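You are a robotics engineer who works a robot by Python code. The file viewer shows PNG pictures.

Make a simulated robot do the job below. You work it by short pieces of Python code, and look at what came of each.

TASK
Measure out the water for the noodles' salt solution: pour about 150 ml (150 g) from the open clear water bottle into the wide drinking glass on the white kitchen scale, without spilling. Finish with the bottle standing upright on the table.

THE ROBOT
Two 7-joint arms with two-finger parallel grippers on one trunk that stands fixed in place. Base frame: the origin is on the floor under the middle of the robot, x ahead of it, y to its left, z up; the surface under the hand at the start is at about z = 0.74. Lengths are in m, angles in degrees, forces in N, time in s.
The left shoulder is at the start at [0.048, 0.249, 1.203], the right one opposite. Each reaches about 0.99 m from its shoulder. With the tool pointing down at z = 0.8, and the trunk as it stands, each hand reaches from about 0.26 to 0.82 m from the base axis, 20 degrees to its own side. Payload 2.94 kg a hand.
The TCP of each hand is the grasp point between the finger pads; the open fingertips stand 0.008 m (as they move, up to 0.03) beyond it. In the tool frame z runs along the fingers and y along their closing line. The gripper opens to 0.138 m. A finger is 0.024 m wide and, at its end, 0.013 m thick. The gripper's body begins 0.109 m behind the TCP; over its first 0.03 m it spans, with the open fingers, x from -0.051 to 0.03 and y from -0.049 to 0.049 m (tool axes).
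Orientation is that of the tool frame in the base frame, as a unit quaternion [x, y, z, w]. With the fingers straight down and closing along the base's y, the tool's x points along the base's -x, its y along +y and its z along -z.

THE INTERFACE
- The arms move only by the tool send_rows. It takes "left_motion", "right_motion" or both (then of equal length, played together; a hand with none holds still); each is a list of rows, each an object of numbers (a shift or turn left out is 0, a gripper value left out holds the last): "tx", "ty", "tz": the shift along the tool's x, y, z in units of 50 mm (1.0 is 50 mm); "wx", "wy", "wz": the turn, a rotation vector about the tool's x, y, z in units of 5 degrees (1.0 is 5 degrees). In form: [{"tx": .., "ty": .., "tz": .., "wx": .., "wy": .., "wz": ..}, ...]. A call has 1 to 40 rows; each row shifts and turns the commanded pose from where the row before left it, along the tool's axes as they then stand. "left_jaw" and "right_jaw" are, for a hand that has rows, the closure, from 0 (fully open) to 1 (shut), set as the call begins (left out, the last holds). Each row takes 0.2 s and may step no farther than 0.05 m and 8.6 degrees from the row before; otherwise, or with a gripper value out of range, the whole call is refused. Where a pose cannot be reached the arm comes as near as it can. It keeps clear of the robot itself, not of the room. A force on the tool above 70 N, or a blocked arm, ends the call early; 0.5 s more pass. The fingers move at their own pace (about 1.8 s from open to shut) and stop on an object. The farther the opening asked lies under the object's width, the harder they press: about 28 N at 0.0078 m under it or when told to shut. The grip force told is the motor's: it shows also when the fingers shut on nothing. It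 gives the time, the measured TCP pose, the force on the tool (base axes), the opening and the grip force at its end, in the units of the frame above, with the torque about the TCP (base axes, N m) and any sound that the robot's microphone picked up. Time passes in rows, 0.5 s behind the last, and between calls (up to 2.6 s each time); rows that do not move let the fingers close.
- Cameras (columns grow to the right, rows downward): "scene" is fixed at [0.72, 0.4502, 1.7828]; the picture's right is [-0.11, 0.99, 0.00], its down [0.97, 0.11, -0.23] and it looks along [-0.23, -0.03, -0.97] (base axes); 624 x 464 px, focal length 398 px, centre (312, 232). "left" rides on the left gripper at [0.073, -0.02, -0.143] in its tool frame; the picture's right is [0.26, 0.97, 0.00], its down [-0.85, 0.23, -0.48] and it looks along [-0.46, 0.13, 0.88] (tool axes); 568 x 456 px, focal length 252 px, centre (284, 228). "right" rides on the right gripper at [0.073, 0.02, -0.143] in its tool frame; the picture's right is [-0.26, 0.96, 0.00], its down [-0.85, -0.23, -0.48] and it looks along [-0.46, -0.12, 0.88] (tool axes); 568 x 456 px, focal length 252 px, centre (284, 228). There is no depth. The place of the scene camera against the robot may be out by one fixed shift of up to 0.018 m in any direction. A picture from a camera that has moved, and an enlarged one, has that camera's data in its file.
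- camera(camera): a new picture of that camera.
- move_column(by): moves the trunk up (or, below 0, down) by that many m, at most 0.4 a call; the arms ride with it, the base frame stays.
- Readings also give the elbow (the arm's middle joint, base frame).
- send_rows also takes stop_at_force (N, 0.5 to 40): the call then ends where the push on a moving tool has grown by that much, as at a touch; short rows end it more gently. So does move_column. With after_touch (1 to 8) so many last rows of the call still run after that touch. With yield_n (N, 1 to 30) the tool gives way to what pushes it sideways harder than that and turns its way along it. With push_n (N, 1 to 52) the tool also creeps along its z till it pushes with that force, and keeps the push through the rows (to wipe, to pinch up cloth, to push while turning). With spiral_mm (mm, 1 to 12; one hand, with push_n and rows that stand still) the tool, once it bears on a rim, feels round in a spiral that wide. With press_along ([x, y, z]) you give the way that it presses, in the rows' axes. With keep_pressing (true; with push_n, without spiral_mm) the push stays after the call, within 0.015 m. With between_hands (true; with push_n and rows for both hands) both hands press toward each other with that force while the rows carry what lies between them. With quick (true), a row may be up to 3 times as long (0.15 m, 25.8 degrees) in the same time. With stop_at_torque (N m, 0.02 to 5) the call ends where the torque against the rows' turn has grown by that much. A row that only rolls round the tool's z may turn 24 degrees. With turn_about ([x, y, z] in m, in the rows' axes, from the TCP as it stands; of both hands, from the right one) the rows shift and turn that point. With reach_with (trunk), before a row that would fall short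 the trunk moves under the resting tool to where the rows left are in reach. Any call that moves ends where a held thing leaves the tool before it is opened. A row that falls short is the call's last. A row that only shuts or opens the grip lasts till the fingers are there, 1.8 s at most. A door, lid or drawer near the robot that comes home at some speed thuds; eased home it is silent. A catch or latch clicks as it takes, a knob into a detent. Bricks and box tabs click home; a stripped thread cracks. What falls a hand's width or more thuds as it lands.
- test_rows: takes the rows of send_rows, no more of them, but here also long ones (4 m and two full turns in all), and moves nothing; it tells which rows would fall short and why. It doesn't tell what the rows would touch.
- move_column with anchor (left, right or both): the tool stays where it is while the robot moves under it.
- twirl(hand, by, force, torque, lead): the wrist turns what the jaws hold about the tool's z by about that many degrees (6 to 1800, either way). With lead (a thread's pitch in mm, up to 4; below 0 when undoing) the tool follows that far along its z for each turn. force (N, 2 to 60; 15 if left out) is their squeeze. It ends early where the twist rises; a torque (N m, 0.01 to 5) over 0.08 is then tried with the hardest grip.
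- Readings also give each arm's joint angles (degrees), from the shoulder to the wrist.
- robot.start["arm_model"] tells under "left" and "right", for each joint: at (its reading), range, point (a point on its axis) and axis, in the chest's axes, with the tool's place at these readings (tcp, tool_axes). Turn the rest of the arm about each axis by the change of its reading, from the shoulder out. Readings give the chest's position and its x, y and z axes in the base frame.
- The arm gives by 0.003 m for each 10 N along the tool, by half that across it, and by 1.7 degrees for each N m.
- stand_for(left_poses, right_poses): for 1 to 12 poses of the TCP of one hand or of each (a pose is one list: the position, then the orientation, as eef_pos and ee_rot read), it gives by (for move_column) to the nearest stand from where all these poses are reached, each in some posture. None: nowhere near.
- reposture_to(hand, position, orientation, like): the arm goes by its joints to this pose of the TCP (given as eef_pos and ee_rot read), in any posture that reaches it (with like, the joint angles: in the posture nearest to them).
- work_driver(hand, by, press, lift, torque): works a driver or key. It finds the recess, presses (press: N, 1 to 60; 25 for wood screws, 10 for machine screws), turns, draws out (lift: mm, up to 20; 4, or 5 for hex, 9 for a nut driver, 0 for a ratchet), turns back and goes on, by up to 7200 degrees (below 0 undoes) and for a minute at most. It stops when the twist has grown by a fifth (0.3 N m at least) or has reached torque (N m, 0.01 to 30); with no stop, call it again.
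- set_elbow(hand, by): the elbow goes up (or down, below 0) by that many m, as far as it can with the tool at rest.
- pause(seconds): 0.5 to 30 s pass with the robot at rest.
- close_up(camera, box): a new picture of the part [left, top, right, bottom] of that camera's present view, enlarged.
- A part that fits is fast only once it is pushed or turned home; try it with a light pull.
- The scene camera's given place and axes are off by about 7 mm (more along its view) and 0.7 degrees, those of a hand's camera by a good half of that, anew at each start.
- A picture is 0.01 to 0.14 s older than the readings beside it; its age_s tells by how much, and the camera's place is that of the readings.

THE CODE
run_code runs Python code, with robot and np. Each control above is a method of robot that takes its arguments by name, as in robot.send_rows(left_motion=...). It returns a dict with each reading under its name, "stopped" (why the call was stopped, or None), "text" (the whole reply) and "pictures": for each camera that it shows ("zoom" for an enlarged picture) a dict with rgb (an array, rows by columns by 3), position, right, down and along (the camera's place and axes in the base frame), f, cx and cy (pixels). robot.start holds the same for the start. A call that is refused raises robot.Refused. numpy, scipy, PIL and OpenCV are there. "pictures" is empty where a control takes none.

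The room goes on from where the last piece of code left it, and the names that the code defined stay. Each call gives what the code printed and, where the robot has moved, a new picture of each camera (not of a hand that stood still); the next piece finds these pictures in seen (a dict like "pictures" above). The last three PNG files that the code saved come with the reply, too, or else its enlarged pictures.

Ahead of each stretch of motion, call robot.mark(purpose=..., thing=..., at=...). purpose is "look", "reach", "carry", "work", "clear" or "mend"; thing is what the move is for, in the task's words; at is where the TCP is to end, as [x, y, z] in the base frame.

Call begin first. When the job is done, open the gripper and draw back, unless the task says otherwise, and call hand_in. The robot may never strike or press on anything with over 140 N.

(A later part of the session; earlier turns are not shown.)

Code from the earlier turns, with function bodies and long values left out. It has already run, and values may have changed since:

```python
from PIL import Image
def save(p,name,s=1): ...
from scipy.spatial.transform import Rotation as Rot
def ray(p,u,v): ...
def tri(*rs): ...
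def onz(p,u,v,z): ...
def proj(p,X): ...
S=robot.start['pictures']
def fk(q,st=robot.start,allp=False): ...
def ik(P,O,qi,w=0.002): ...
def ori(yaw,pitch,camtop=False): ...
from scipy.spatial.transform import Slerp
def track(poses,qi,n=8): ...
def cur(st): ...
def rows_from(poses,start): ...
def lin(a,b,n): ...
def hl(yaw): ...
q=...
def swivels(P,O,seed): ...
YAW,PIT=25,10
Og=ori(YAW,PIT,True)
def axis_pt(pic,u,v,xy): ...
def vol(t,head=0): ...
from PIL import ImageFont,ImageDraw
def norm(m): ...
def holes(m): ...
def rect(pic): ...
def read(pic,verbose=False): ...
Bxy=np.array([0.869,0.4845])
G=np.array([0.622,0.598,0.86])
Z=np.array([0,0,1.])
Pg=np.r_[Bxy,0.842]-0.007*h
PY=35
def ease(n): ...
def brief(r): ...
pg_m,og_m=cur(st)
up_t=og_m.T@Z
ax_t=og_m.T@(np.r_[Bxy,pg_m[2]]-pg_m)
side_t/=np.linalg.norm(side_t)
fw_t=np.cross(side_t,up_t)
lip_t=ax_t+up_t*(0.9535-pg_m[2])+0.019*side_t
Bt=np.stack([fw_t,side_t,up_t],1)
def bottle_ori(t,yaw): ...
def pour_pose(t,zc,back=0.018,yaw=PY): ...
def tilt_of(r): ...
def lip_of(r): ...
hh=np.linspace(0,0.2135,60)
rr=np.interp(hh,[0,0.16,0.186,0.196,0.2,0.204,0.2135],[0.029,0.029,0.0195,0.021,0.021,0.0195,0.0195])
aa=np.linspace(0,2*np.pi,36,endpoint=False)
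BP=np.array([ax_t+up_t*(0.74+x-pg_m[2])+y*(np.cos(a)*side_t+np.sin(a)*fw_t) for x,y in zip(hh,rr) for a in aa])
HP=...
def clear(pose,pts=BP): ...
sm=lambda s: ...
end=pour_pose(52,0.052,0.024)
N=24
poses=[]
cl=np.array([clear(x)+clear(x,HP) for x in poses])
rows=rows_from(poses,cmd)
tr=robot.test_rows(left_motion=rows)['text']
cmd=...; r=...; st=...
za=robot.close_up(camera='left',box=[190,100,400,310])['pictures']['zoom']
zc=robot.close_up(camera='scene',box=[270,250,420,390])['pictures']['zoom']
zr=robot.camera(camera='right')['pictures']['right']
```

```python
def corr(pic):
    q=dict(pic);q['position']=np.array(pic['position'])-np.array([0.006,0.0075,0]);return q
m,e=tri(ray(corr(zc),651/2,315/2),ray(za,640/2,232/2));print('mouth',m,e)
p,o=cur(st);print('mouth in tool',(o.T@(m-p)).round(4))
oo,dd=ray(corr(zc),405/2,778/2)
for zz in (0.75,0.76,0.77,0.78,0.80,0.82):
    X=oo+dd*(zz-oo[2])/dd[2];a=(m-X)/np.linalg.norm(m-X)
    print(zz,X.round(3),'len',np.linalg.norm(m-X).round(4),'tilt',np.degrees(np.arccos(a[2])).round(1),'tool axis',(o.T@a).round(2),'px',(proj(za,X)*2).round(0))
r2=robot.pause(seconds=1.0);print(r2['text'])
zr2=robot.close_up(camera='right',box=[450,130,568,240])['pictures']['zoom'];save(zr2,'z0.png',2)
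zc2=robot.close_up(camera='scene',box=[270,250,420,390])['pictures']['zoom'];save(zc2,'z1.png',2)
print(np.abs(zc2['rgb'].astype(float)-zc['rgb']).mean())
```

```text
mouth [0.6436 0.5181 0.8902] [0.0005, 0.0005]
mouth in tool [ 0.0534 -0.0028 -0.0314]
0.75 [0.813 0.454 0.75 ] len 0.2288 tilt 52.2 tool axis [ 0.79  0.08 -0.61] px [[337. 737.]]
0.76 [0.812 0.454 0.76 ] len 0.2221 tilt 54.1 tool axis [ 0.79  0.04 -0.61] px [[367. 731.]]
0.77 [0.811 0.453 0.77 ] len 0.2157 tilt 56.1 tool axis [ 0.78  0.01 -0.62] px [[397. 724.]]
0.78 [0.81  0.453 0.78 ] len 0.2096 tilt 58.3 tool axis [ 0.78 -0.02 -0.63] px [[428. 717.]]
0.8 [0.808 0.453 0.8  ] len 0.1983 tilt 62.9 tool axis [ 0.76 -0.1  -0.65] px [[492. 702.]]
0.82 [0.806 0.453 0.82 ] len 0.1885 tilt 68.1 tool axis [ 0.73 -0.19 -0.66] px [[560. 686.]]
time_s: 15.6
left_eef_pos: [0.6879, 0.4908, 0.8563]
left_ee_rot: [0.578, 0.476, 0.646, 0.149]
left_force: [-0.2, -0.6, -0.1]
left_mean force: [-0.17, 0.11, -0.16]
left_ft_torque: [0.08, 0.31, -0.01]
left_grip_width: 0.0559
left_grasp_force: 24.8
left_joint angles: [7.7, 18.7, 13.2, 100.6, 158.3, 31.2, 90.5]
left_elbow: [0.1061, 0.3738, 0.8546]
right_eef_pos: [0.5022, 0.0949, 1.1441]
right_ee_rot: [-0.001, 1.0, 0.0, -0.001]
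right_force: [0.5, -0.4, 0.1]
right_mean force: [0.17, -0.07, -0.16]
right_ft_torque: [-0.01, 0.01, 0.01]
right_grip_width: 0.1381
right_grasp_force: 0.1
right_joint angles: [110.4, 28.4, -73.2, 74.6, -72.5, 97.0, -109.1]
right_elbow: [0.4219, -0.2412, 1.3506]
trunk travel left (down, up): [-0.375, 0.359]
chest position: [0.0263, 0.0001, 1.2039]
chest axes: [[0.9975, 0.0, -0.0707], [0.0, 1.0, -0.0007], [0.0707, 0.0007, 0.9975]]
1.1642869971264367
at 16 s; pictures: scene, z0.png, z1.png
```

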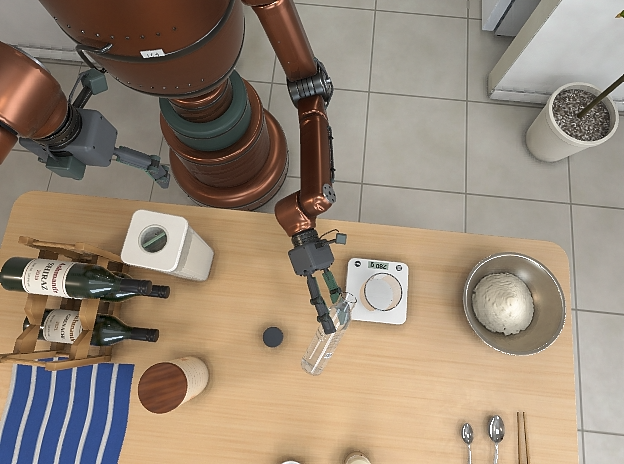

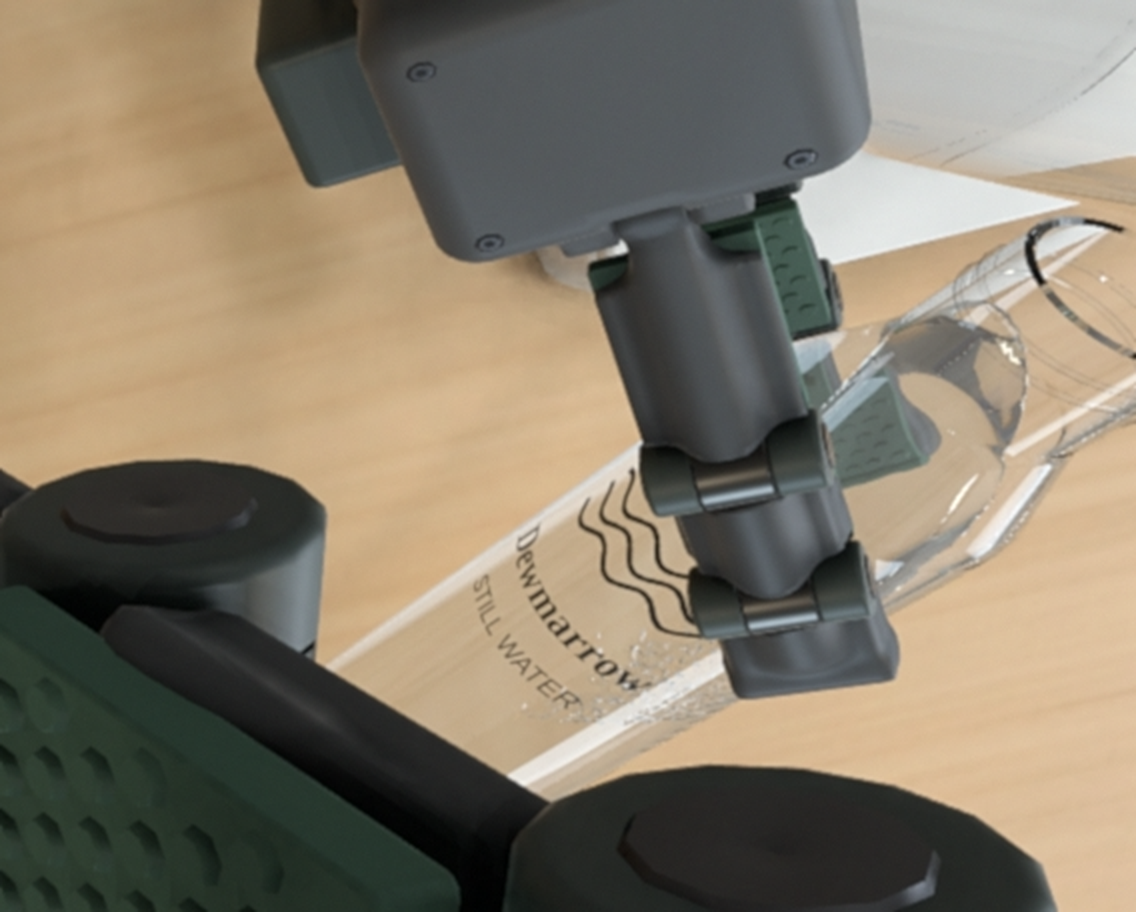

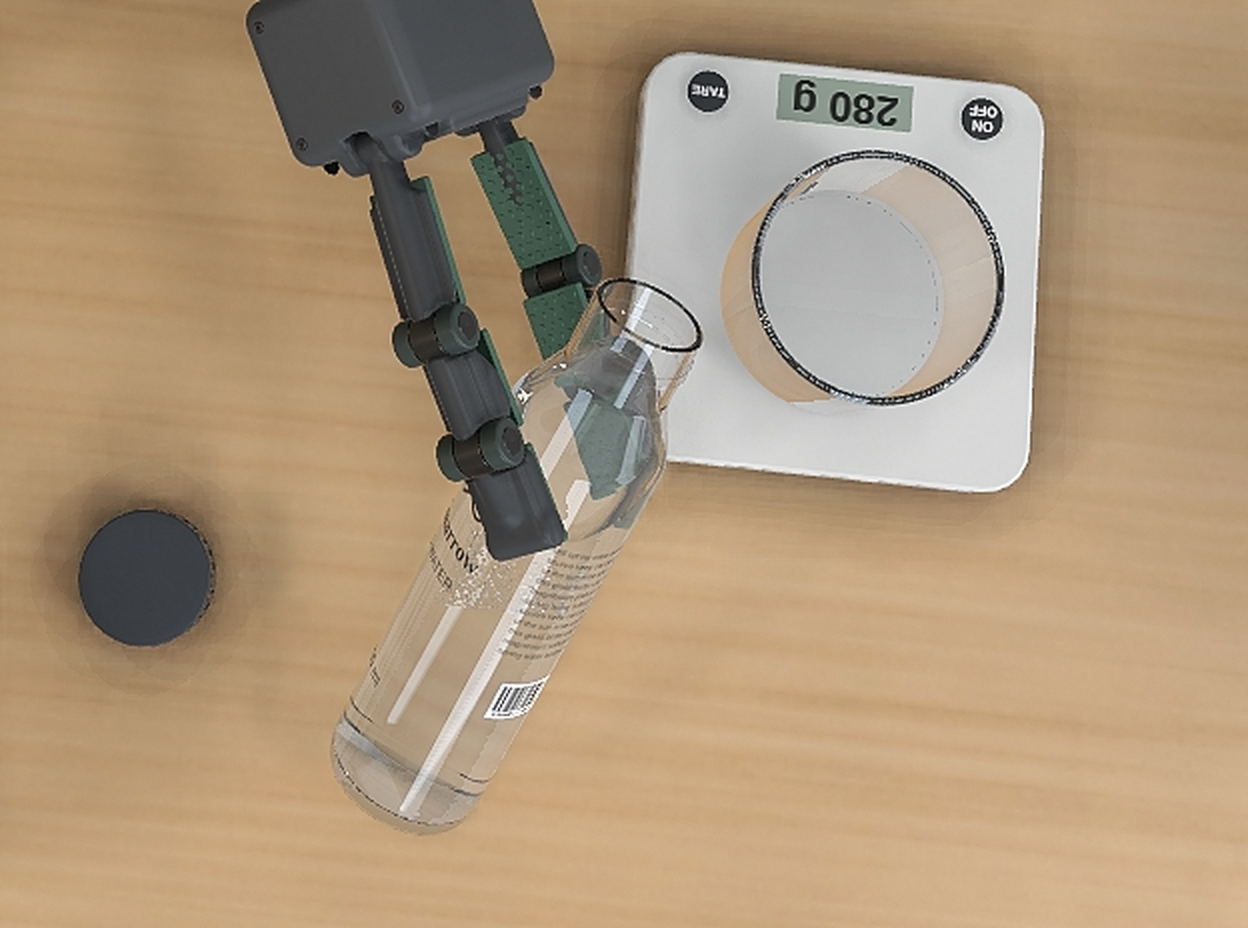

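```python
p,o=cur(st)
print('rot err (deg, base)',np.degrees(Rot.from_matrix(o@cmd[1].T).as_rotvec()).round(2))
X=oo+dd*(0.773-oo[2])/dd[2]
a_t=o.T@(m-X);a_t[1]=0;a_t/=np.linalg.norm(a_t)
m_t=o.T@(m-p);m_t[1]=0
b_t=m_t-0.2135*a_t
print('axis',a_t,'pitch',np.degrees(np.arctan2(-a_t[2],a_t[0])),'base_t',b_t,'axis crosses x=0 at z',m_t[2]-a_t[2]*m_t[0]/a_t[0],'grip from base',0.2135-m_t[0]/a_t[0])
def circ(b,a,x,rad):
    u=np.array([0,1.,0]);v=np.cross(a,u);t=np.linspace(0,2*np.pi,50)[:,None]
    return b+a*x+rad*(np.cos(t)*u+np.sin(t)*v)
def overlay(pic,pose,b,a,name,s=2):
    im=Image.fromarray(pic['rgb']);im=im.resize((im.width*s,im.height*s),Image.LANCZOS);d=ImageDraw.Draw(im)
    for x,rad in ((0,0.026),(0.005,0.029),(0.08,0.029),(0.16,0.029),(0.2135,0.0193)):
        W=pose[0]+circ(b,a,x,rad)@pose[1].T
        d.line([tuple(k) for k in proj(pic,W)*s],fill=(255,0,0))
    im.save(name)
overlay(za,(p,o),b_t,a_t,'z0.png');overlay(corr(zc),(p,o),b_t,a_t,'z1.png')
print('lowest',(p+circ(b_t,a_t,0,0.027)@o.T)[:,2].min())
qn=np.array(st['left_joint angles'])
pit2=np.degrees(np.arctan2(-a_t[2],a_t[0]))
for yaw in (10,25,40):
    O=ori(yaw,pit2,True);P=np.array([0.82,0.45,0.74])-O@b_t
    print(yaw,P.round(3));swivels(P,O,[40,40,-20,70,190,45,20])
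    print(robot.test_rows(left_motion=rows_from(lin(cmd,(P,O),16),cmd))['text'])
```

```text
rot err (deg, base) [-0.11  0.6  -0.27]
axis [ 0.78031838  0.         -0.62538247] pitch 38.71026516440089 base_t [-0.1131562   0.          0.10209467] axis crosses x=0 at z 0.011406171180990958 grip from base 0.1450128637665392
lowest 0.7529119677184035
10 [0.811 0.448 0.892]
     [ 71.  67. -80.  71. 232.  32.  57.] [0.32 0.52 1.2 ]
     [ 59.  65. -60.  71. 229.  37.  47.] [0.3  0.53 1.15]
     [ 49.  60. -40.  71. 224.  44.  37.] [0.29 0.53 1.1 ]
     [ 41.  52. -20.  72. 217.  50.  25.] [0.28 0.51 1.04]
     [ 36.  39.   0.  73. 208.  57.  11.] [0.27 0.46 0.98]
     [ 36.  25.  20.  76. 197.  63.  -5.] [0.28 0.39 0.94]
left hand would fall short: row 5, 6, 7, 8, 9, 10, 11, 12, 13, 14, 15, 16 (row 5: joint 5 at its end (1 is at the shoulder); short by 0.008 m and 4.0 degrees; another posture of the arm reaches the last pose; with reach_with the robot looks for a place from which the rows are in reach)
25 [0.812 0.446 0.892]
     [ 74.  62. -80.  72. 222.  48.  76.] [0.34 0.5  1.2 ]
     [ 62.  60. -60.  72. 216.  54.  67.] [0.33 0.51 1.15]
     [ 52.  55. -40.  73. 209.  59.  57.] [0.31 0.5  1.09]
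     [ 44.  47. -20.  75. 200.  63.  44.] [0.3  0.48 1.03]
     [ 39.  34.   0.  76. 189.  66.  29.] [0.29 0.43 0.97]
     [ 39.  19.  20.  79. 177.  67.  12.] [0.3  0.35 0.93]
left hand would fall short: row 4, 5, 6, 7, 8, 9, 10, 11, 12, 13, 14, 15, 16 (row 4: joint 5 at its end (1 is at the shoulder); short by 0.006 m and 2.0 degrees; another posture of the arm reaches the last pose; with reach_with the robot looks for a place from which the rows are in reach)
40 [0.813 0.444 0.892]
     [ 76.  55. -80.  66. 220.  62.  87.] [0.37 0.46 1.19]
     [ 66.  54. -60.  67. 210.  67.  78.] [0.36 0.47 1.14]
     [ 56.  49. -40.  69. 199.  72.  69.] [0.34 0.46 1.09]
     [ 48.  40. -20.  71. 187.  75.  57.] [0.33 0.44 1.03]
     [ 44.  28.   0.  74. 173.  75.  43.] [0.32 0.39 0.98]
     [ 43.  14.  20.  77. 158.  72.  27.] [0.32 0.31 0.94]
left hand would fall short: row 4, 5, 6, 7, 8, 9, 10, 11, 12, 13, 14, 15, 16 (row 4: joint 5 at its end (1 is at the shoulder); short by 0.004 m and 2.0 degrees; another posture of the arm reaches the last pose; with reach_with the robot looks for a place from which the rows are in reach)
at 16 s; pictures: scene, z0.png, z1.png
```

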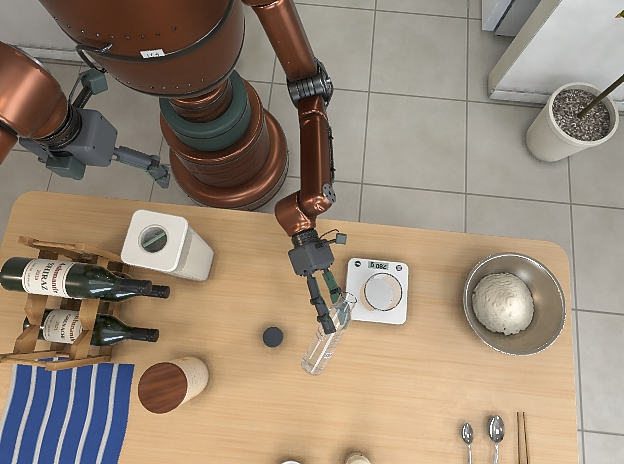

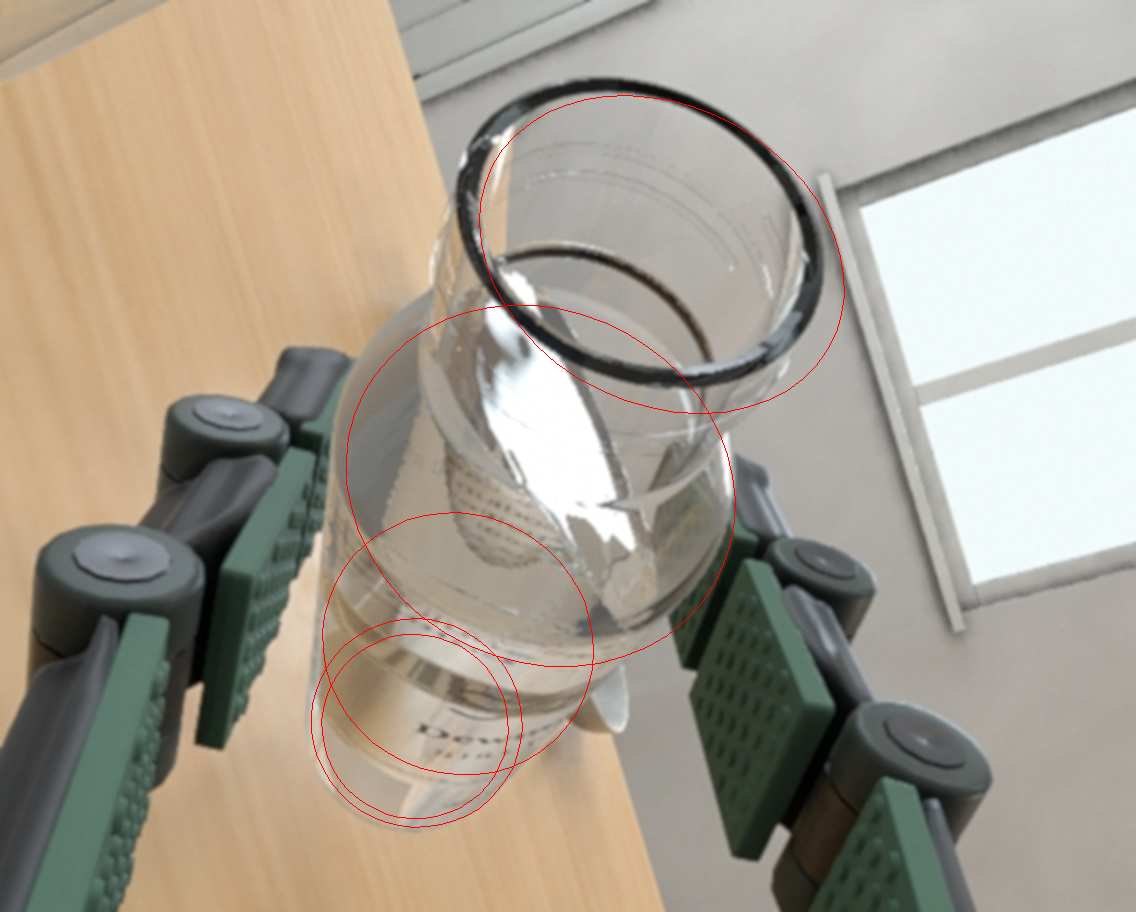

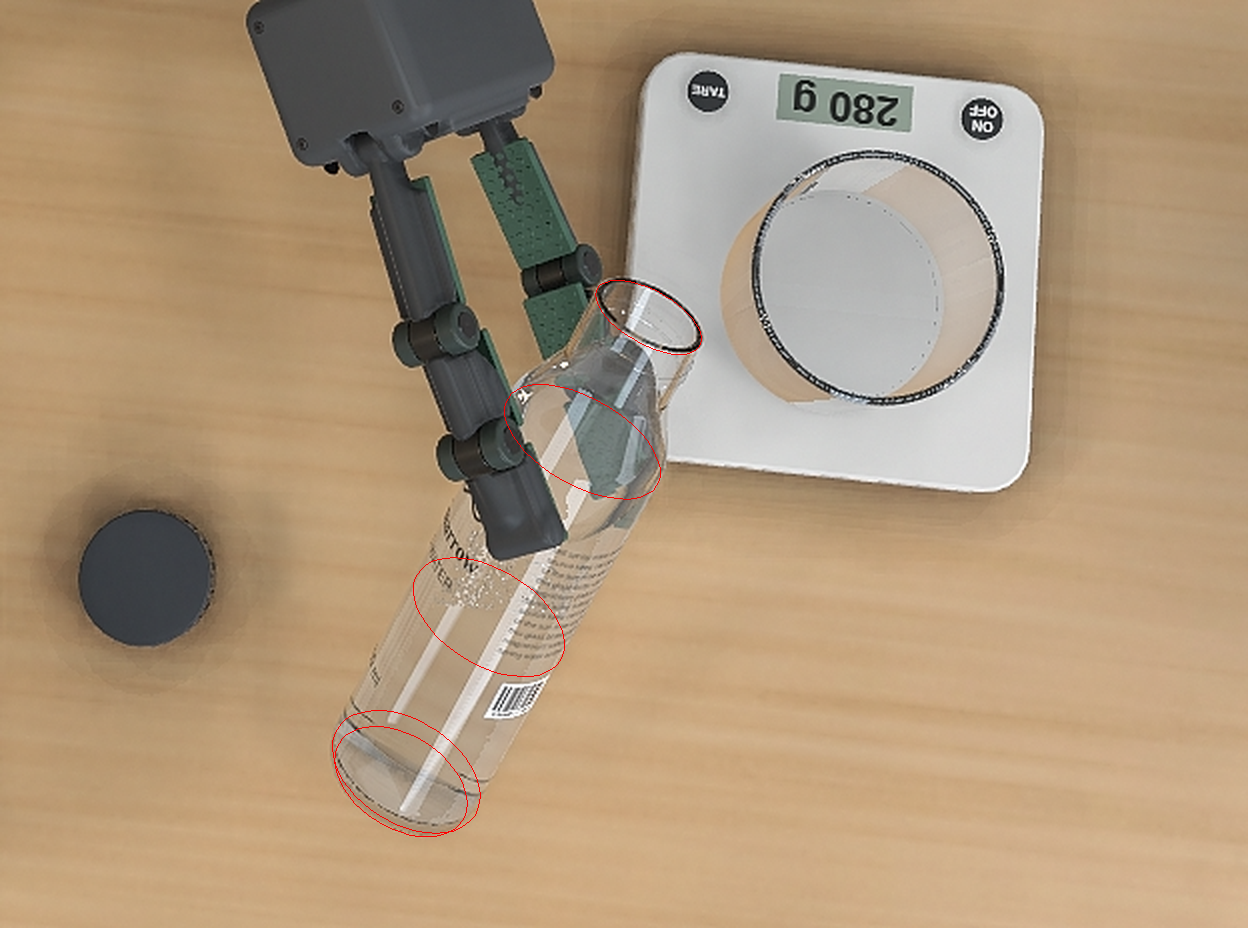

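```python
def frame_from_axis(a):
    s=np.array([0,-1.,0]);return np.stack([np.cross(s,a),s,a],1)
B2=frame_from_axis(a_t)
ring=np.vstack([circ(b_t,a_t,0,0.026),circ(b_t,a_t,0.004,0.029)])
def upright_path(yaw,xy,N=20,gap=0.004):
    O1=ori(yaw,pit2,True);O0=cmd[1]
    b0=cmd[0]+O0@b_t;low0=(cmd[0]+ring@O0.T)[:,2].min()
    # straighten the axis by the shortest way, spin about the vertical early
    a0=O0@a_t;rv=np.cross(a0,Z);ang=np.arcsin(np.linalg.norm(rv));rv=rv/np.linalg.norm(rv)*ang
    spin=Rot.from_matrix(O1@(Rot.from_rotvec(rv).as_matrix()@O0).T).as_rotvec()[2]
    out=[]
    for s in np.linspace(0,1,N+1)[1:]:
        k=sm(s);ks=sm(s/0.7)
        Rk=Rot.from_rotvec(rv*k).as_matrix();ak=Rk@a0
        O=Rot.from_rotvec(ak*spin*ks).as_matrix()@Rk@O0
        P=np.r_[b0[:2]+(np.array(xy)-b0[:2])*k,0]-np.r_[(O@b_t)[:2],0]
        P[2]=low0+(0.74+gap-low0)*sm(s/0.4)-(ring@O.T)[:,2].min()
        out.append((P,O))
    return out,np.degrees(spin)
for xy in ((0.82,0.45),(0.82,0.49),(0.79,0.46)):
  for yaw in (45,55,65):
    ps,sp=upright_path(yaw,xy)
    print(xy,yaw,round(sp),robot.test_rows(left_motion=rows_from(ps,cmd))['text'][:170])
for yaw in (55,65):
    ps,sp=upright_path(yaw,(0.82,0.45));swivels(*ps[-1],[44,28,0,74,160,75,43]);print((ps[-1][0]-0.256*ps[-1][1][:,2]).round(2))
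```

```text
(0.82, 0.45) 45 -4 left hand would fall short: row 7, 8, 9, 10, 11, 12, 13, 14, 15, 16, 17, 18 (row 7: joint 5 at its end (1 is at the shoulder); short by 0.008 m and 3.0 degrees; another p
(0.82, 0.45) 55 6 left hand would fall short: row 7, 8, 9, 10 (row 7: joint 5 at its end (1 is at the shoulder); short by 0.009 m and 4.0 degrees; another posture of the arm reaches the la
(0.82, 0.45) 65 16 every row is in reach
(0.82, 0.49) 45 -4 left hand would fall short: row 7, 8, 9, 10, 11, 12, 13, 14, 15, 16, 17, 18 (row 7: joint 5 at its end (1 is at the shoulder); short by 0.008 m and 4.0 degrees; another p
(0.82, 0.49) 55 6 left hand would fall short: row 7, 8, 9, 10, 11, 12, 13, 14 (row 7: joint 5 at its end (1 is at the shoulder); short by 0.008 m and 4.0 degrees; another posture of the ar
(0.82, 0.49) 65 16 left hand would fall short: row 6, 7 (row 6: joint 5 at its end (1 is at the shoulder); short by 0.003 m and 1.0 degrees; another posture of the arm reaches the last pose
(0.79, 0.46) 45 -4 left hand would fall short: row 7, 8, 9, 10, 11, 12, 13, 14, 15, 16, 17, 18 (row 7: joint 5 at its end (1 is at the shoulder); short by 0.006 m and 3.0 degrees; another p
(0.79, 0.46) 55 6 left hand would fall short: row 7, 8, 9, 10, 11 (row 7: joint 5 at its end (1 is at the shoulder); short by 0.006 m and 3.0 degrees; another posture of the arm reaches th
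(0.79, 0.46) 65 16 every row is in reach
     [ 79.  47. -80.  54. 221.  73.  93.] [0.4  0.41 1.18]
     [ 70.  45. -60.  56. 207.  78.  86.] [0.39 0.42 1.14]
     [ 62.  41. -40.  59. 193.  82.  77.] [0.38 0.42 1.09]
     [ 55.  34. -20.  62. 177.  84.  67.] [0.37 0.39 1.04]
     [ 51.  23.   0.  65. 160.  83.  55.] [0.36 0.35 1.  ]
     [ 50.  11.  20.  69. 143.  77.  42.] [0.35 0.28 0.97]
[0.7  0.28 1.06]
     [ 80.  39. -80.  41. 222.  77.  94.] [0.42 0.37 1.18]
     [ 73.  39. -60.  44. 206.  82.  89.] [0.41 0.38 1.14]
     [ 67.  35. -40.  47. 189.  86.  82.] [0.4  0.37 1.1 ]
     [ 61.  30. -20.  51. 172.  87.  73.] [0.39 0.36 1.06]
     [ 57.  21.   0.  55. 153.  86.  63.] [0.38 0.32 1.03]
     [ 56.  11.  20.  59. 135.  81.  54.] [0.38 0.27 1.01]
[0.73 0.26 1.06]
at 16 s; pictures: scene
```

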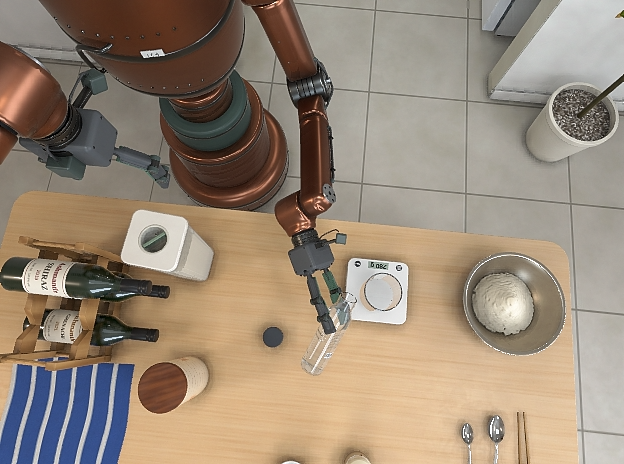

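```python
bx,e=tri(ray(corr(S['scene']),154,239),ray(S['right'],318,226));print('box top',bx,e)
jr,e=tri(ray(corr(S['scene']),163,388),ray(S['right'],359,319));print('jar top',jr,e)
ps,sp=upright_path(65,(0.815,0.452),N=22,gap=0.004)
rows=rows_from(ps,cmd);tr=robot.test_rows(left_motion=rows)['text'];print(tr)
print('hand low',min((P+HP@O.T)[:,2].min() for P,O in ps),'glass',min(clear(x,HP)[0] for x in ps))
if 'every row' in tr and bx[1]<0.125:
    robot.mark(purpose='mend',thing='water bottle',at=ps[-1][0].tolist())
    r=robot.send_rows(left_motion=rows);cmd=ps[-1];st=r;print(r['text'])
    za=robot.close_up(camera='left',box=[190,100,400,310])['pictures']['zoom']
    zc=robot.close_up(camera='scene',box=[250,290,380,420])['pictures']['zoom']
    overlay(za,cur(st),b_t,a_t,'z0.png');overlay(corr(zc),cur(st),b_t,a_t,'z1.png')
```

```text
box top [0.5809 0.1156 1.0124] [0.0023, 0.0023]
jar top [0.8691 0.156  0.9182] [0.002, 0.002]
every row is in reach
hand low 0.8003250930235165 glass 0.0411
time_s: 20.3
left_eef_pos: [0.8123, 0.4437, 0.8962]
left_ee_rot: [0.761, 0.485, 0.364, -0.231]
left_force: [0.0, -0.1, -5.7]
left_ft_torque: [-0.03, 0.01, 0.03]
left_grip_width: 0.0559
left_grasp_force: 24.8
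left_joint angles: [55.0, 13.0, 15.1, 60.5, 139.9, 83.2, 55.0]
left_elbow: [0.3757, 0.2854, 1.0018]
right_eef_pos: [0.5024, 0.0948, 1.144]
right_ee_rot: [-0.001, 1.0, 0.0, -0.001]
right_force: [-1.4, 0.0, -0.2]
right_ft_torque: [-0.02, 0.0, 0.0]
right_grip_width: 0.1381
right_grasp_force: 0.0
right_joint angles: [110.4, 28.4, -73.2, 74.6, -72.5, 97.0, -109.1]
right_elbow: [0.4219, -0.2412, 1.3506]
left joints allow a turn about the tool's z of: [240.0, -130.0]
trunk travel left (down, up): [-0.375, 0.359]
chest position: [0.0264, 0.0007, 1.2038]
chest axes: [[0.9975, 0.0, -0.0708], [0.0, 1.0, -0.0006], [0.0708, 0.0006, 0.9975]]
at 20 s; pictures: scene, left, z0.png, z1.png
```

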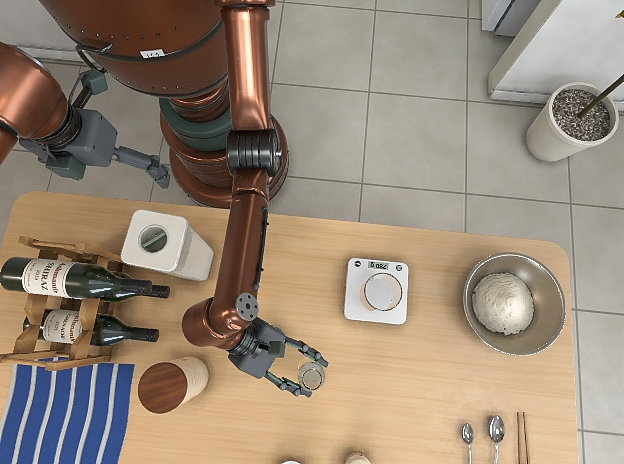

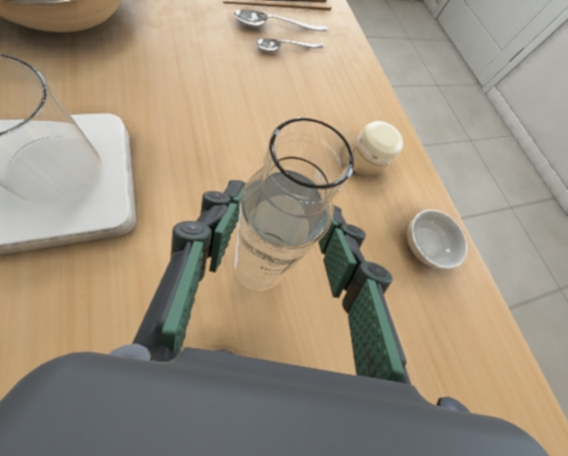

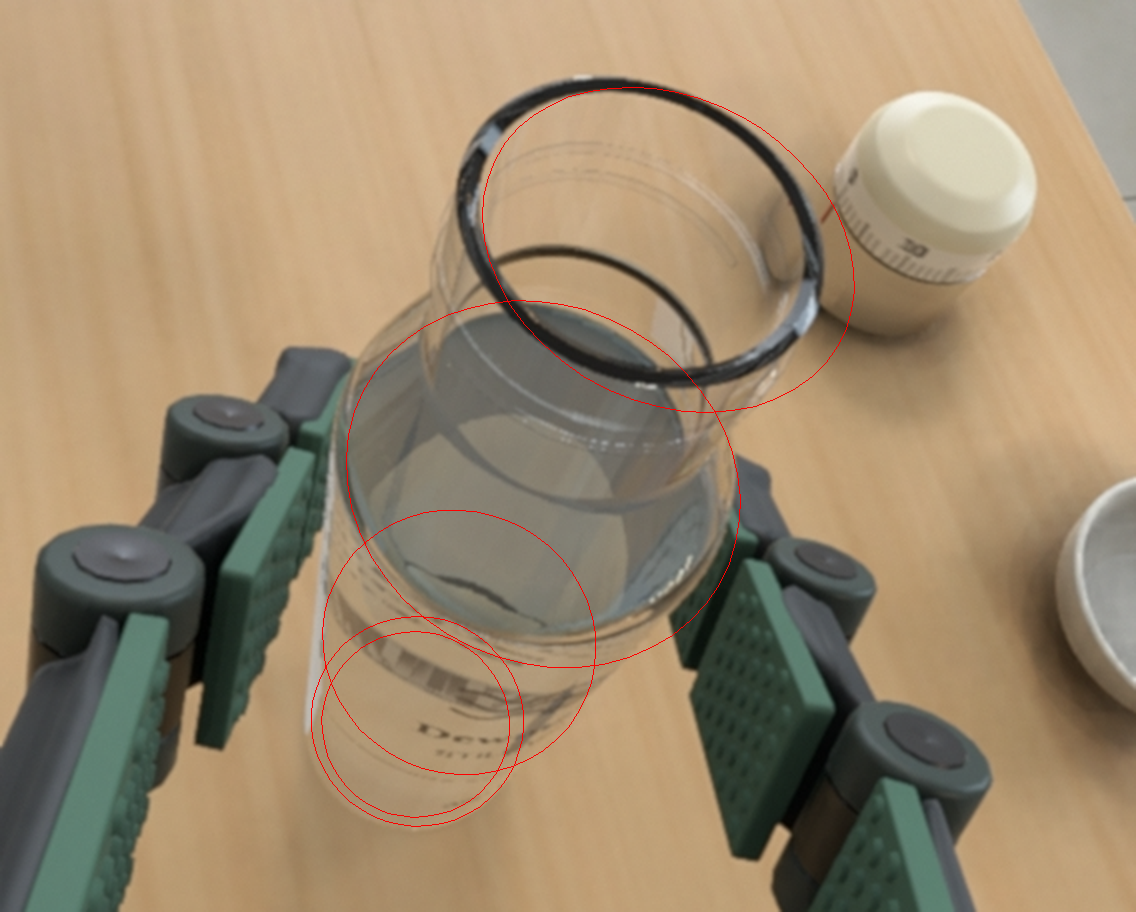

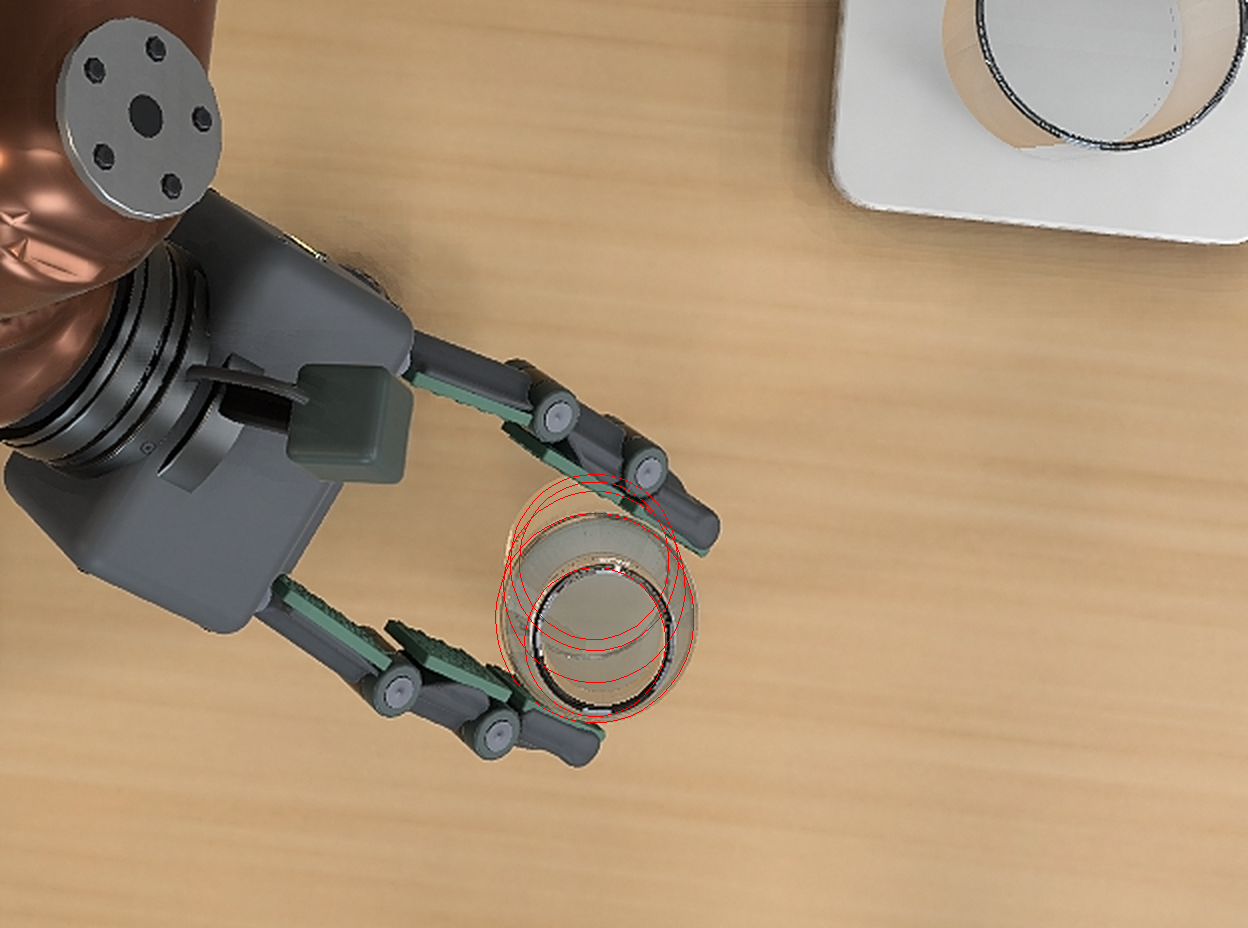

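```python
ps=[(cmd[0]-Z*0.001*k,cmd[1]) for k in range(1,11)]
robot.mark(purpose='mend',thing='water bottle',at=(cmd[0]-0.004*Z).tolist())
r=robot.send_rows(left_motion=rows_from(ps,cmd),stop_at_force=4.0);st=r;print(r['text'])
p,o=cur(st);print('base',p+o@b_t,'axis',o@a_t)
```

```text
time_s: 22.1
left_eef_pos: [0.8109, 0.4434, 0.8945]
left_ee_rot: [0.761, 0.485, 0.366, -0.229]
left_force: [0.1, -0.4, -4.0]
left_ft_torque: [0.01, -0.01, -0.02]
left_grip_width: 0.0559
left_grasp_force: 24.4
left_joint angles: [54.8, 12.8, 15.2, 60.4, 139.6, 82.8, 55.2]
left_elbow: [0.373, 0.2848, 1.0001]
right_eef_pos: [0.5022, 0.0947, 1.144]
right_ee_rot: [-0.001, 1.0, 0.0, -0.001]
right_force: [-0.2, -0.7, 0.0]
right_ft_torque: [-0.01, -0.03, 0.0]
right_grip_width: 0.1381
right_grasp_force: 0.0
right_joint angles: [110.4, 28.4, -73.2, 74.6, -72.5, 97.0, -109.1]
right_elbow: [0.4219, -0.2412, 1.3506]
left joints allow a turn about the tool's z of: [240.0, -130.0]
trunk travel left (down, up): [-0.375, 0.359]
chest position: [0.0262, 0.0006, 1.2038]
chest axes: [[0.9975, 0.0, -0.0706], [0.0, 1.0, -0.0005], [0.0706, 0.0005, 0.9975]]
stopped in row 7 (left hand): the force on the tool changed by as much as was asked; the commanded pose now lies on the row's line, as far along as the tool got
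base [0.81540037 0.45066376 0.74233354] axis [-0.00471013  0.0052077   0.99997535]
at 22 s; pictures: scene
```

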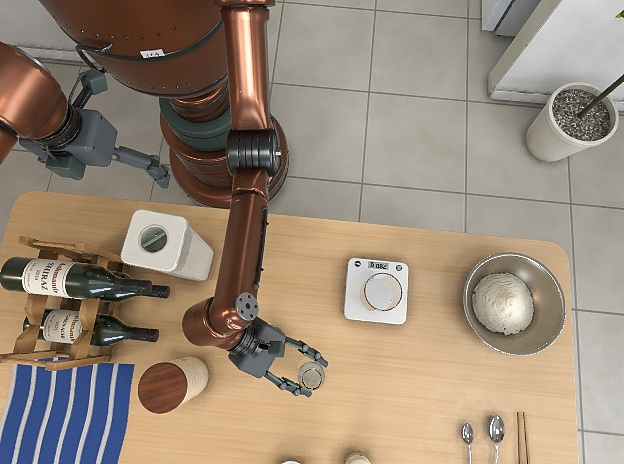

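```python
p,o=cur(st)
cmd=(np.r_[cmd[0][:2],p[2]+0.0005],cmd[1])
B2xy=(p+o@(b_t+0.1*a_t))[:2]+0.001*hl(65)[1];print(B2xy)
TZ=0.742
YG2=33
def regrip(N=14):
    out=[]
    d0=(B2xy-cmd[0][:2])@hl(65)[0][:2]; e0=(B2xy-cmd[0][:2])@hl(65)[1][:2]
    for s in np.linspace(0,1,N+1)[1:]:
        k=sm(s);yaw=65+(YG2-65)*k;h,l=hl(yaw)
        P=np.r_[B2xy,cmd[0][2]+(0.840-cmd[0][2])*sm((s-0.1)/0.9)]-h*(d0+(0.003-d0)*k)-l*e0*(1-k)
        out.append((P,ori(yaw,pit2+(10-pit2)*k,True)))
    return out
ps=[cmd]*3+regrip()
rows=rows_from(ps,cmd);tr=robot.test_rows(left_motion=rows)['text'];print(tr)
q=np.array(st['left_joint angles']);dmin=1
for P,O in ps[3:]:
    q,e,a=ik(P,O,q,0.02);pts=fk(q,st,True)[2]
    seg=pts[3]+(pts[5]-pts[3])*np.linspace(0,1,20)[:,None]
    dd_=np.linalg.norm(np.c_[np.maximum(np.abs(seg[:,:2]-bx[:2])-0.06,0),np.maximum(seg[:,2]-bx[2],0)],axis=1).min();dmin=min(dmin,dd_)
print('forearm axis to box',dmin,q.round(0))
if 'every row' in tr and dmin>0.085:
    robot.mark(purpose='mend',thing='water bottle',at=ps[-1][0].tolist())
    r=robot.send_rows(left_motion=rows,left_jaw=0.33);cmd=ps[-1];st=r;brief(r)
    za=robot.close_up(camera='left',box=[170,0,420,345])['pictures']['zoom']
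    zc=robot.close_up(camera='scene',box=[250,290,380,420])['pictures']['zoom']
    p,o=cur(st);bb=o.T@(np.r_[B2xy,TZ]-p);aa_=o.T@Z
    overlay(za,(p,o),bb,aa_,'z0.png');overlay(corr(zc),(p,o),bb,aa_,'z1.png');print(o.T@(np.r_[B2xy,p[2]]-p))
```

```text
Traceback (most recent call last):
  File "code23", line 4, in <module>
    B2xy=(p+o@(b_t+0.1*a_t))[:2]+0.001*hl(65)[1];print(B2xy)
         ~~~~~~~~~~~~~~~~~~~~~~~^~~~~~~~~~~~~~~~
ValueError: operands could not be broadcast together with shapes (2,) (3,)
at 22 s; pictures: none, as the robot has not moved
```

```python
B2xy=(p+o@(b_t+0.1*a_t)+0.001*hl(65)[1])[:2];print(B2xy,cmd[0])
TZ=0.742
YG2=33
def regrip(N=14):
    out=[]
    d0=(B2xy-cmd[0][:2])@hl(65)[0][:2]; e0=(B2xy-cmd[0][:2])@hl(65)[1][:2]
    for s in np.linspace(0,1,N+1)[1:]:
        k=sm(s);yaw=65+(YG2-65)*k;h,l=hl(yaw)
        P=np.r_[B2xy,cmd[0][2]+(0.840-cmd[0][2])*sm((s-0.1)/0.9)]-h*(d0+(0.003-d0)*k)-l*e0*(1-k)
        out.append((P,ori(yaw,pit2+(10-pit2)*k,True)))
    return out
ps=[cmd]*3+regrip()
rows=rows_from(ps,cmd);tr=robot.test_rows(left_motion=rows)['text'];print(tr)
q=np.array(st['left_joint angles']);dmin=1
for P,O in ps[3:]:
    q,e,a=ik(P,O,q,0.02);pts=fk(q,st,True)[2]
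    seg=pts[3]+(pts[5]-pts[3])*np.linspace(0,1,20)[:,None]
    dd_=np.linalg.norm(np.c_[np.maximum(np.abs(seg[:,:2]-bx[:2])-0.06,0),np.maximum(seg[:,2]-bx[2],0)],axis=1).min();dmin=min(dmin,dd_)
print('forearm axis to box',dmin,q.round(0))
if 'every row' in tr and dmin>0.08:
    robot.mark(purpose='mend',thing='water bottle',at=ps[-1][0].tolist())
    r=robot.send_rows(left_motion=rows,left_jaw=0.33);cmd=ps[-1];st=r;brief(r)
    za=robot.close_up(camera='left',box=[170,0,420,345])['pictures']['zoom']
    zc=robot.close_up(camera='scene',box=[250,290,380,420])['pictures']['zoom']
    p,o=cur(st);bb=o.T@(np.r_[B2xy,TZ]-p);aa_=o.T@Z
    overlay(za,(p,o),bb,aa_,'z0.png');overlay(corr(zc),(p,o),bb,aa_,'z1.png');print(o.T@(np.r_[B2xy,p[2]]-p))
```

```text
[0.81402305 0.45160715] [0.81123851 0.44393346 0.895     ]
every row is in reach
forearm axis to box 0.0911870086583422 [ 29.  19.   2.  77. 139.  42.  59.]
{'stopped': None, 'time_s': 27.2, 'left_eef_pos': [0.8116, 0.4483, 0.8381], 'left_ee_rot': [0.737, 0.22, 0.614, -0.18], 'left_force': [0.7, 0.2, 0.4], 'left_ft_torque': [-0.01, 0.01, -0.02], 'left_grip_width': 0.092, 'left_grasp_force': 0.0, 'left_joint angles': [29.0, 18.6, 2.2, 76.9, 138.9, 41.6, 58.7]}
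[ 0.00070463 -0.00145317  0.00376832]
at 27 s; pictures: scene, left, z0.png, z1.png
```

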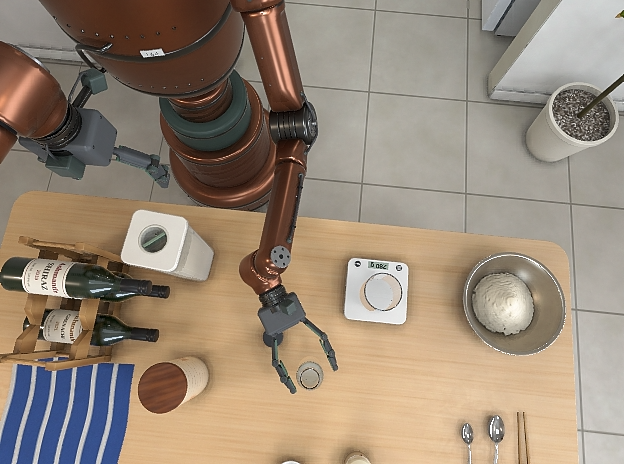

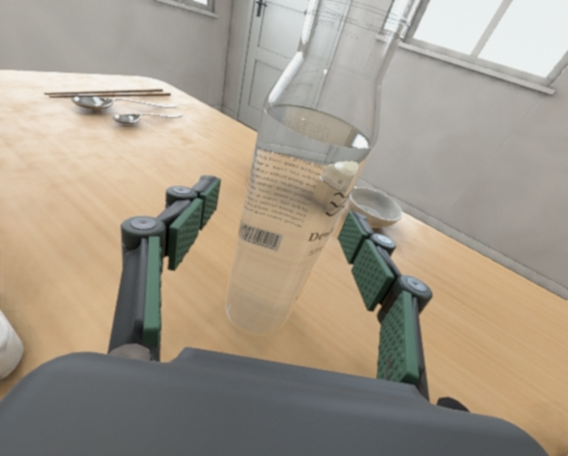

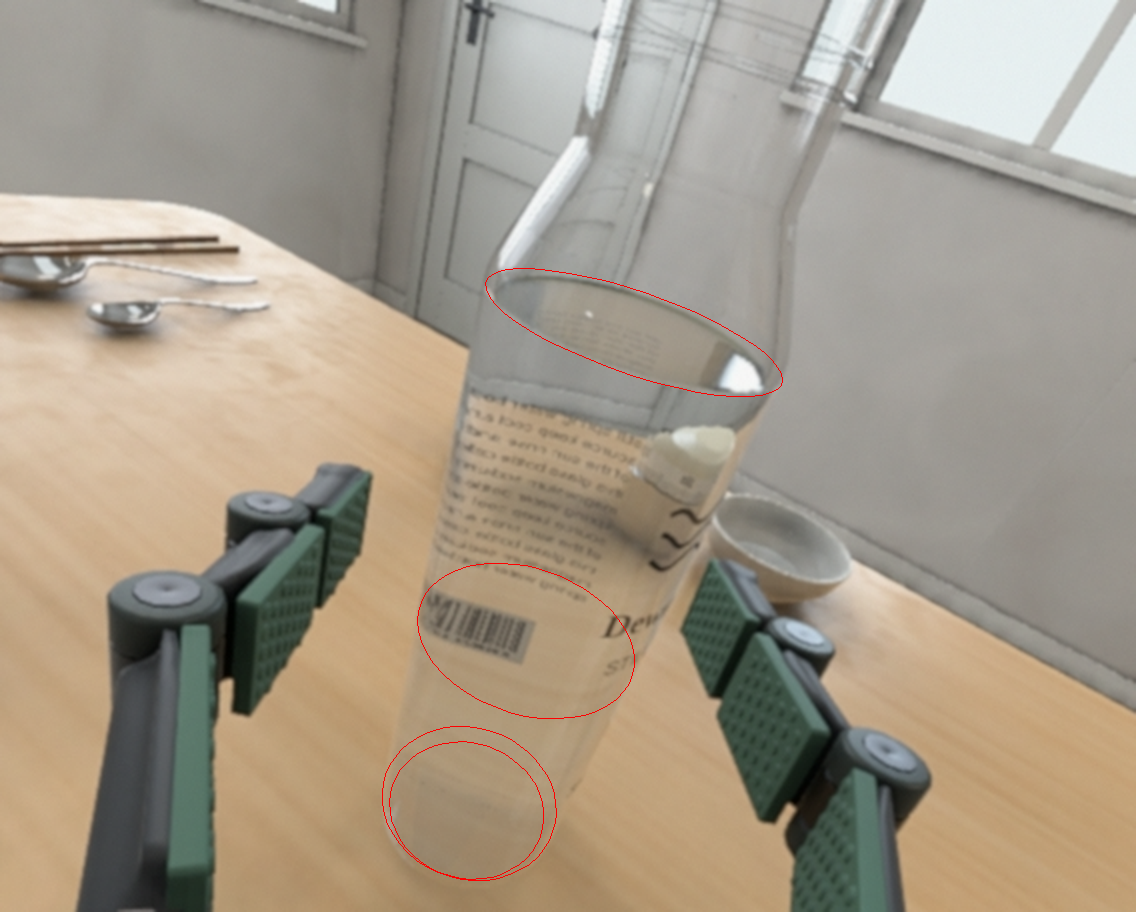

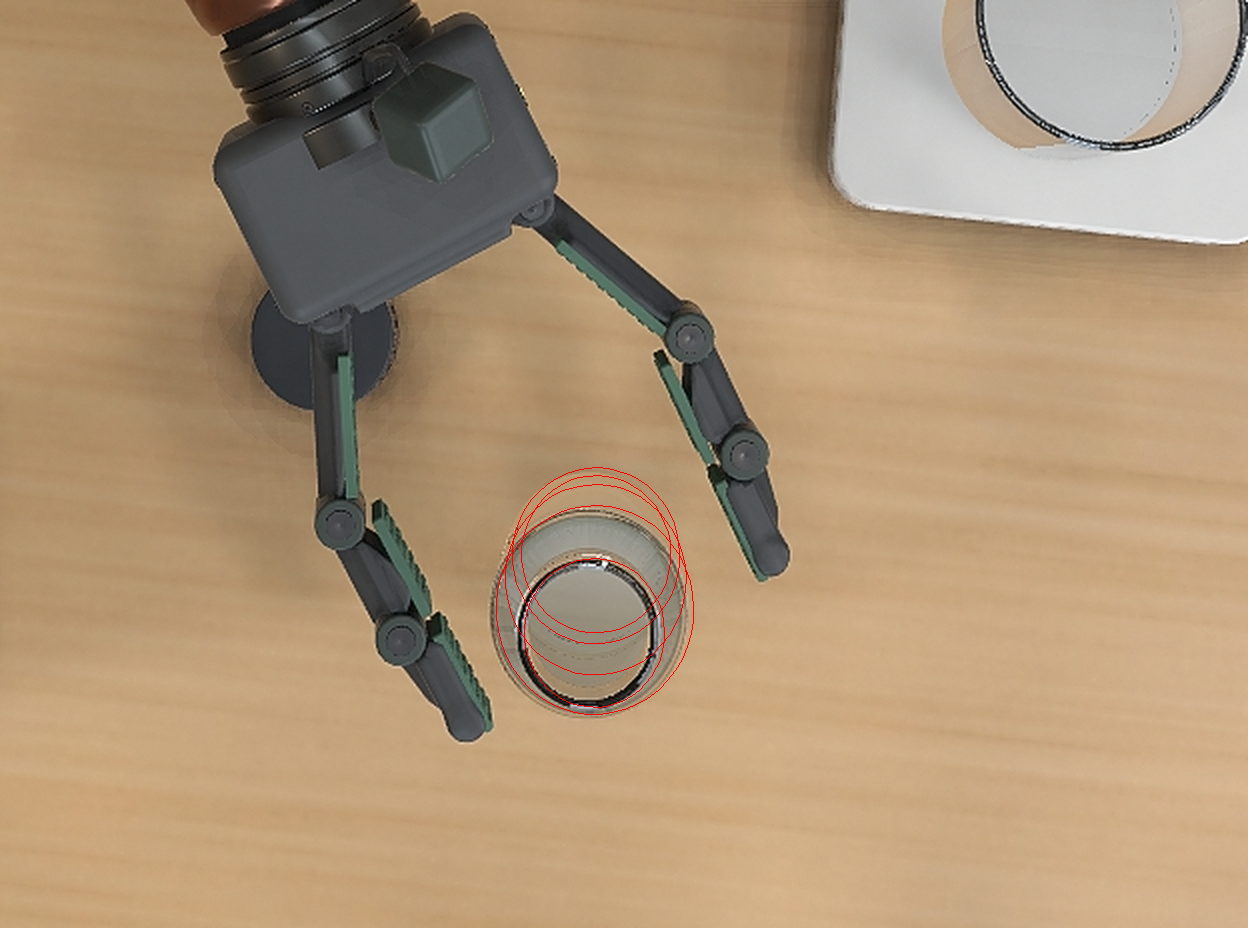

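```python
robot.mark(purpose='mend',thing='water bottle',at=cmd[0].tolist())
r=robot.send_rows(left_motion=[{}],left_jaw=1.0);brief(r)
pg_m,og_m=cur(r);cmd_g=cmd
zg=robot.close_up(camera='left',box=[170,0,420,345])['pictures']['zoom']
ps=[(cmd[0]+Z*0.04*s,cmd[1]) for s in ease(7)]
robot.mark(purpose='carry',thing='water bottle',at=ps[-1][0].tolist())
r=robot.send_rows(left_motion=rows_from(ps,cmd));cmd=ps[-1];st=r;brief(r)
za=robot.close_up(camera='left',box=[170,0,420,345])['pictures']['zoom']
Image.fromarray(np.hstack([zg['rgb'][:,130:450],za['rgb'][:,130:450]])).resize((1280,912),Image.LANCZOS).save('z0.png')
```

```text
{'stopped': None, 'time_s': 28.8, 'left_eef_pos': [0.8111, 0.4489, 0.8368], 'left_ee_rot': [0.737, 0.219, 0.614, -0.18], 'left_force': [0.7, -2.3, 0.9], 'left_ft_torque': [0.01, 0.0, 0.0], 'left_grip_width': 0.0559, 'left_grasp_force': 27.1, 'left_joint angles': [29.0, 18.6, 2.2, 76.9, 139.0, 41.6, 58.6]}
{'stopped': None, 'time_s': 31.0, 'left_eef_pos': [0.8104, 0.4502, 0.8764], 'left_ee_rot': [0.737, 0.219, 0.614, -0.18], 'left_force': [0.7, 0.4, -5.2], 'left_ft_torque': [0.02, -0.03, 0.02], 'left_grip_width': 0.0559, 'left_grasp_force': 27.0, 'left_joint angles': [29.3, 20.2, 2.6, 81.9, 144.6, 45.3, 53.0]}
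at 31 s; pictures: scene, left, z0.png
```

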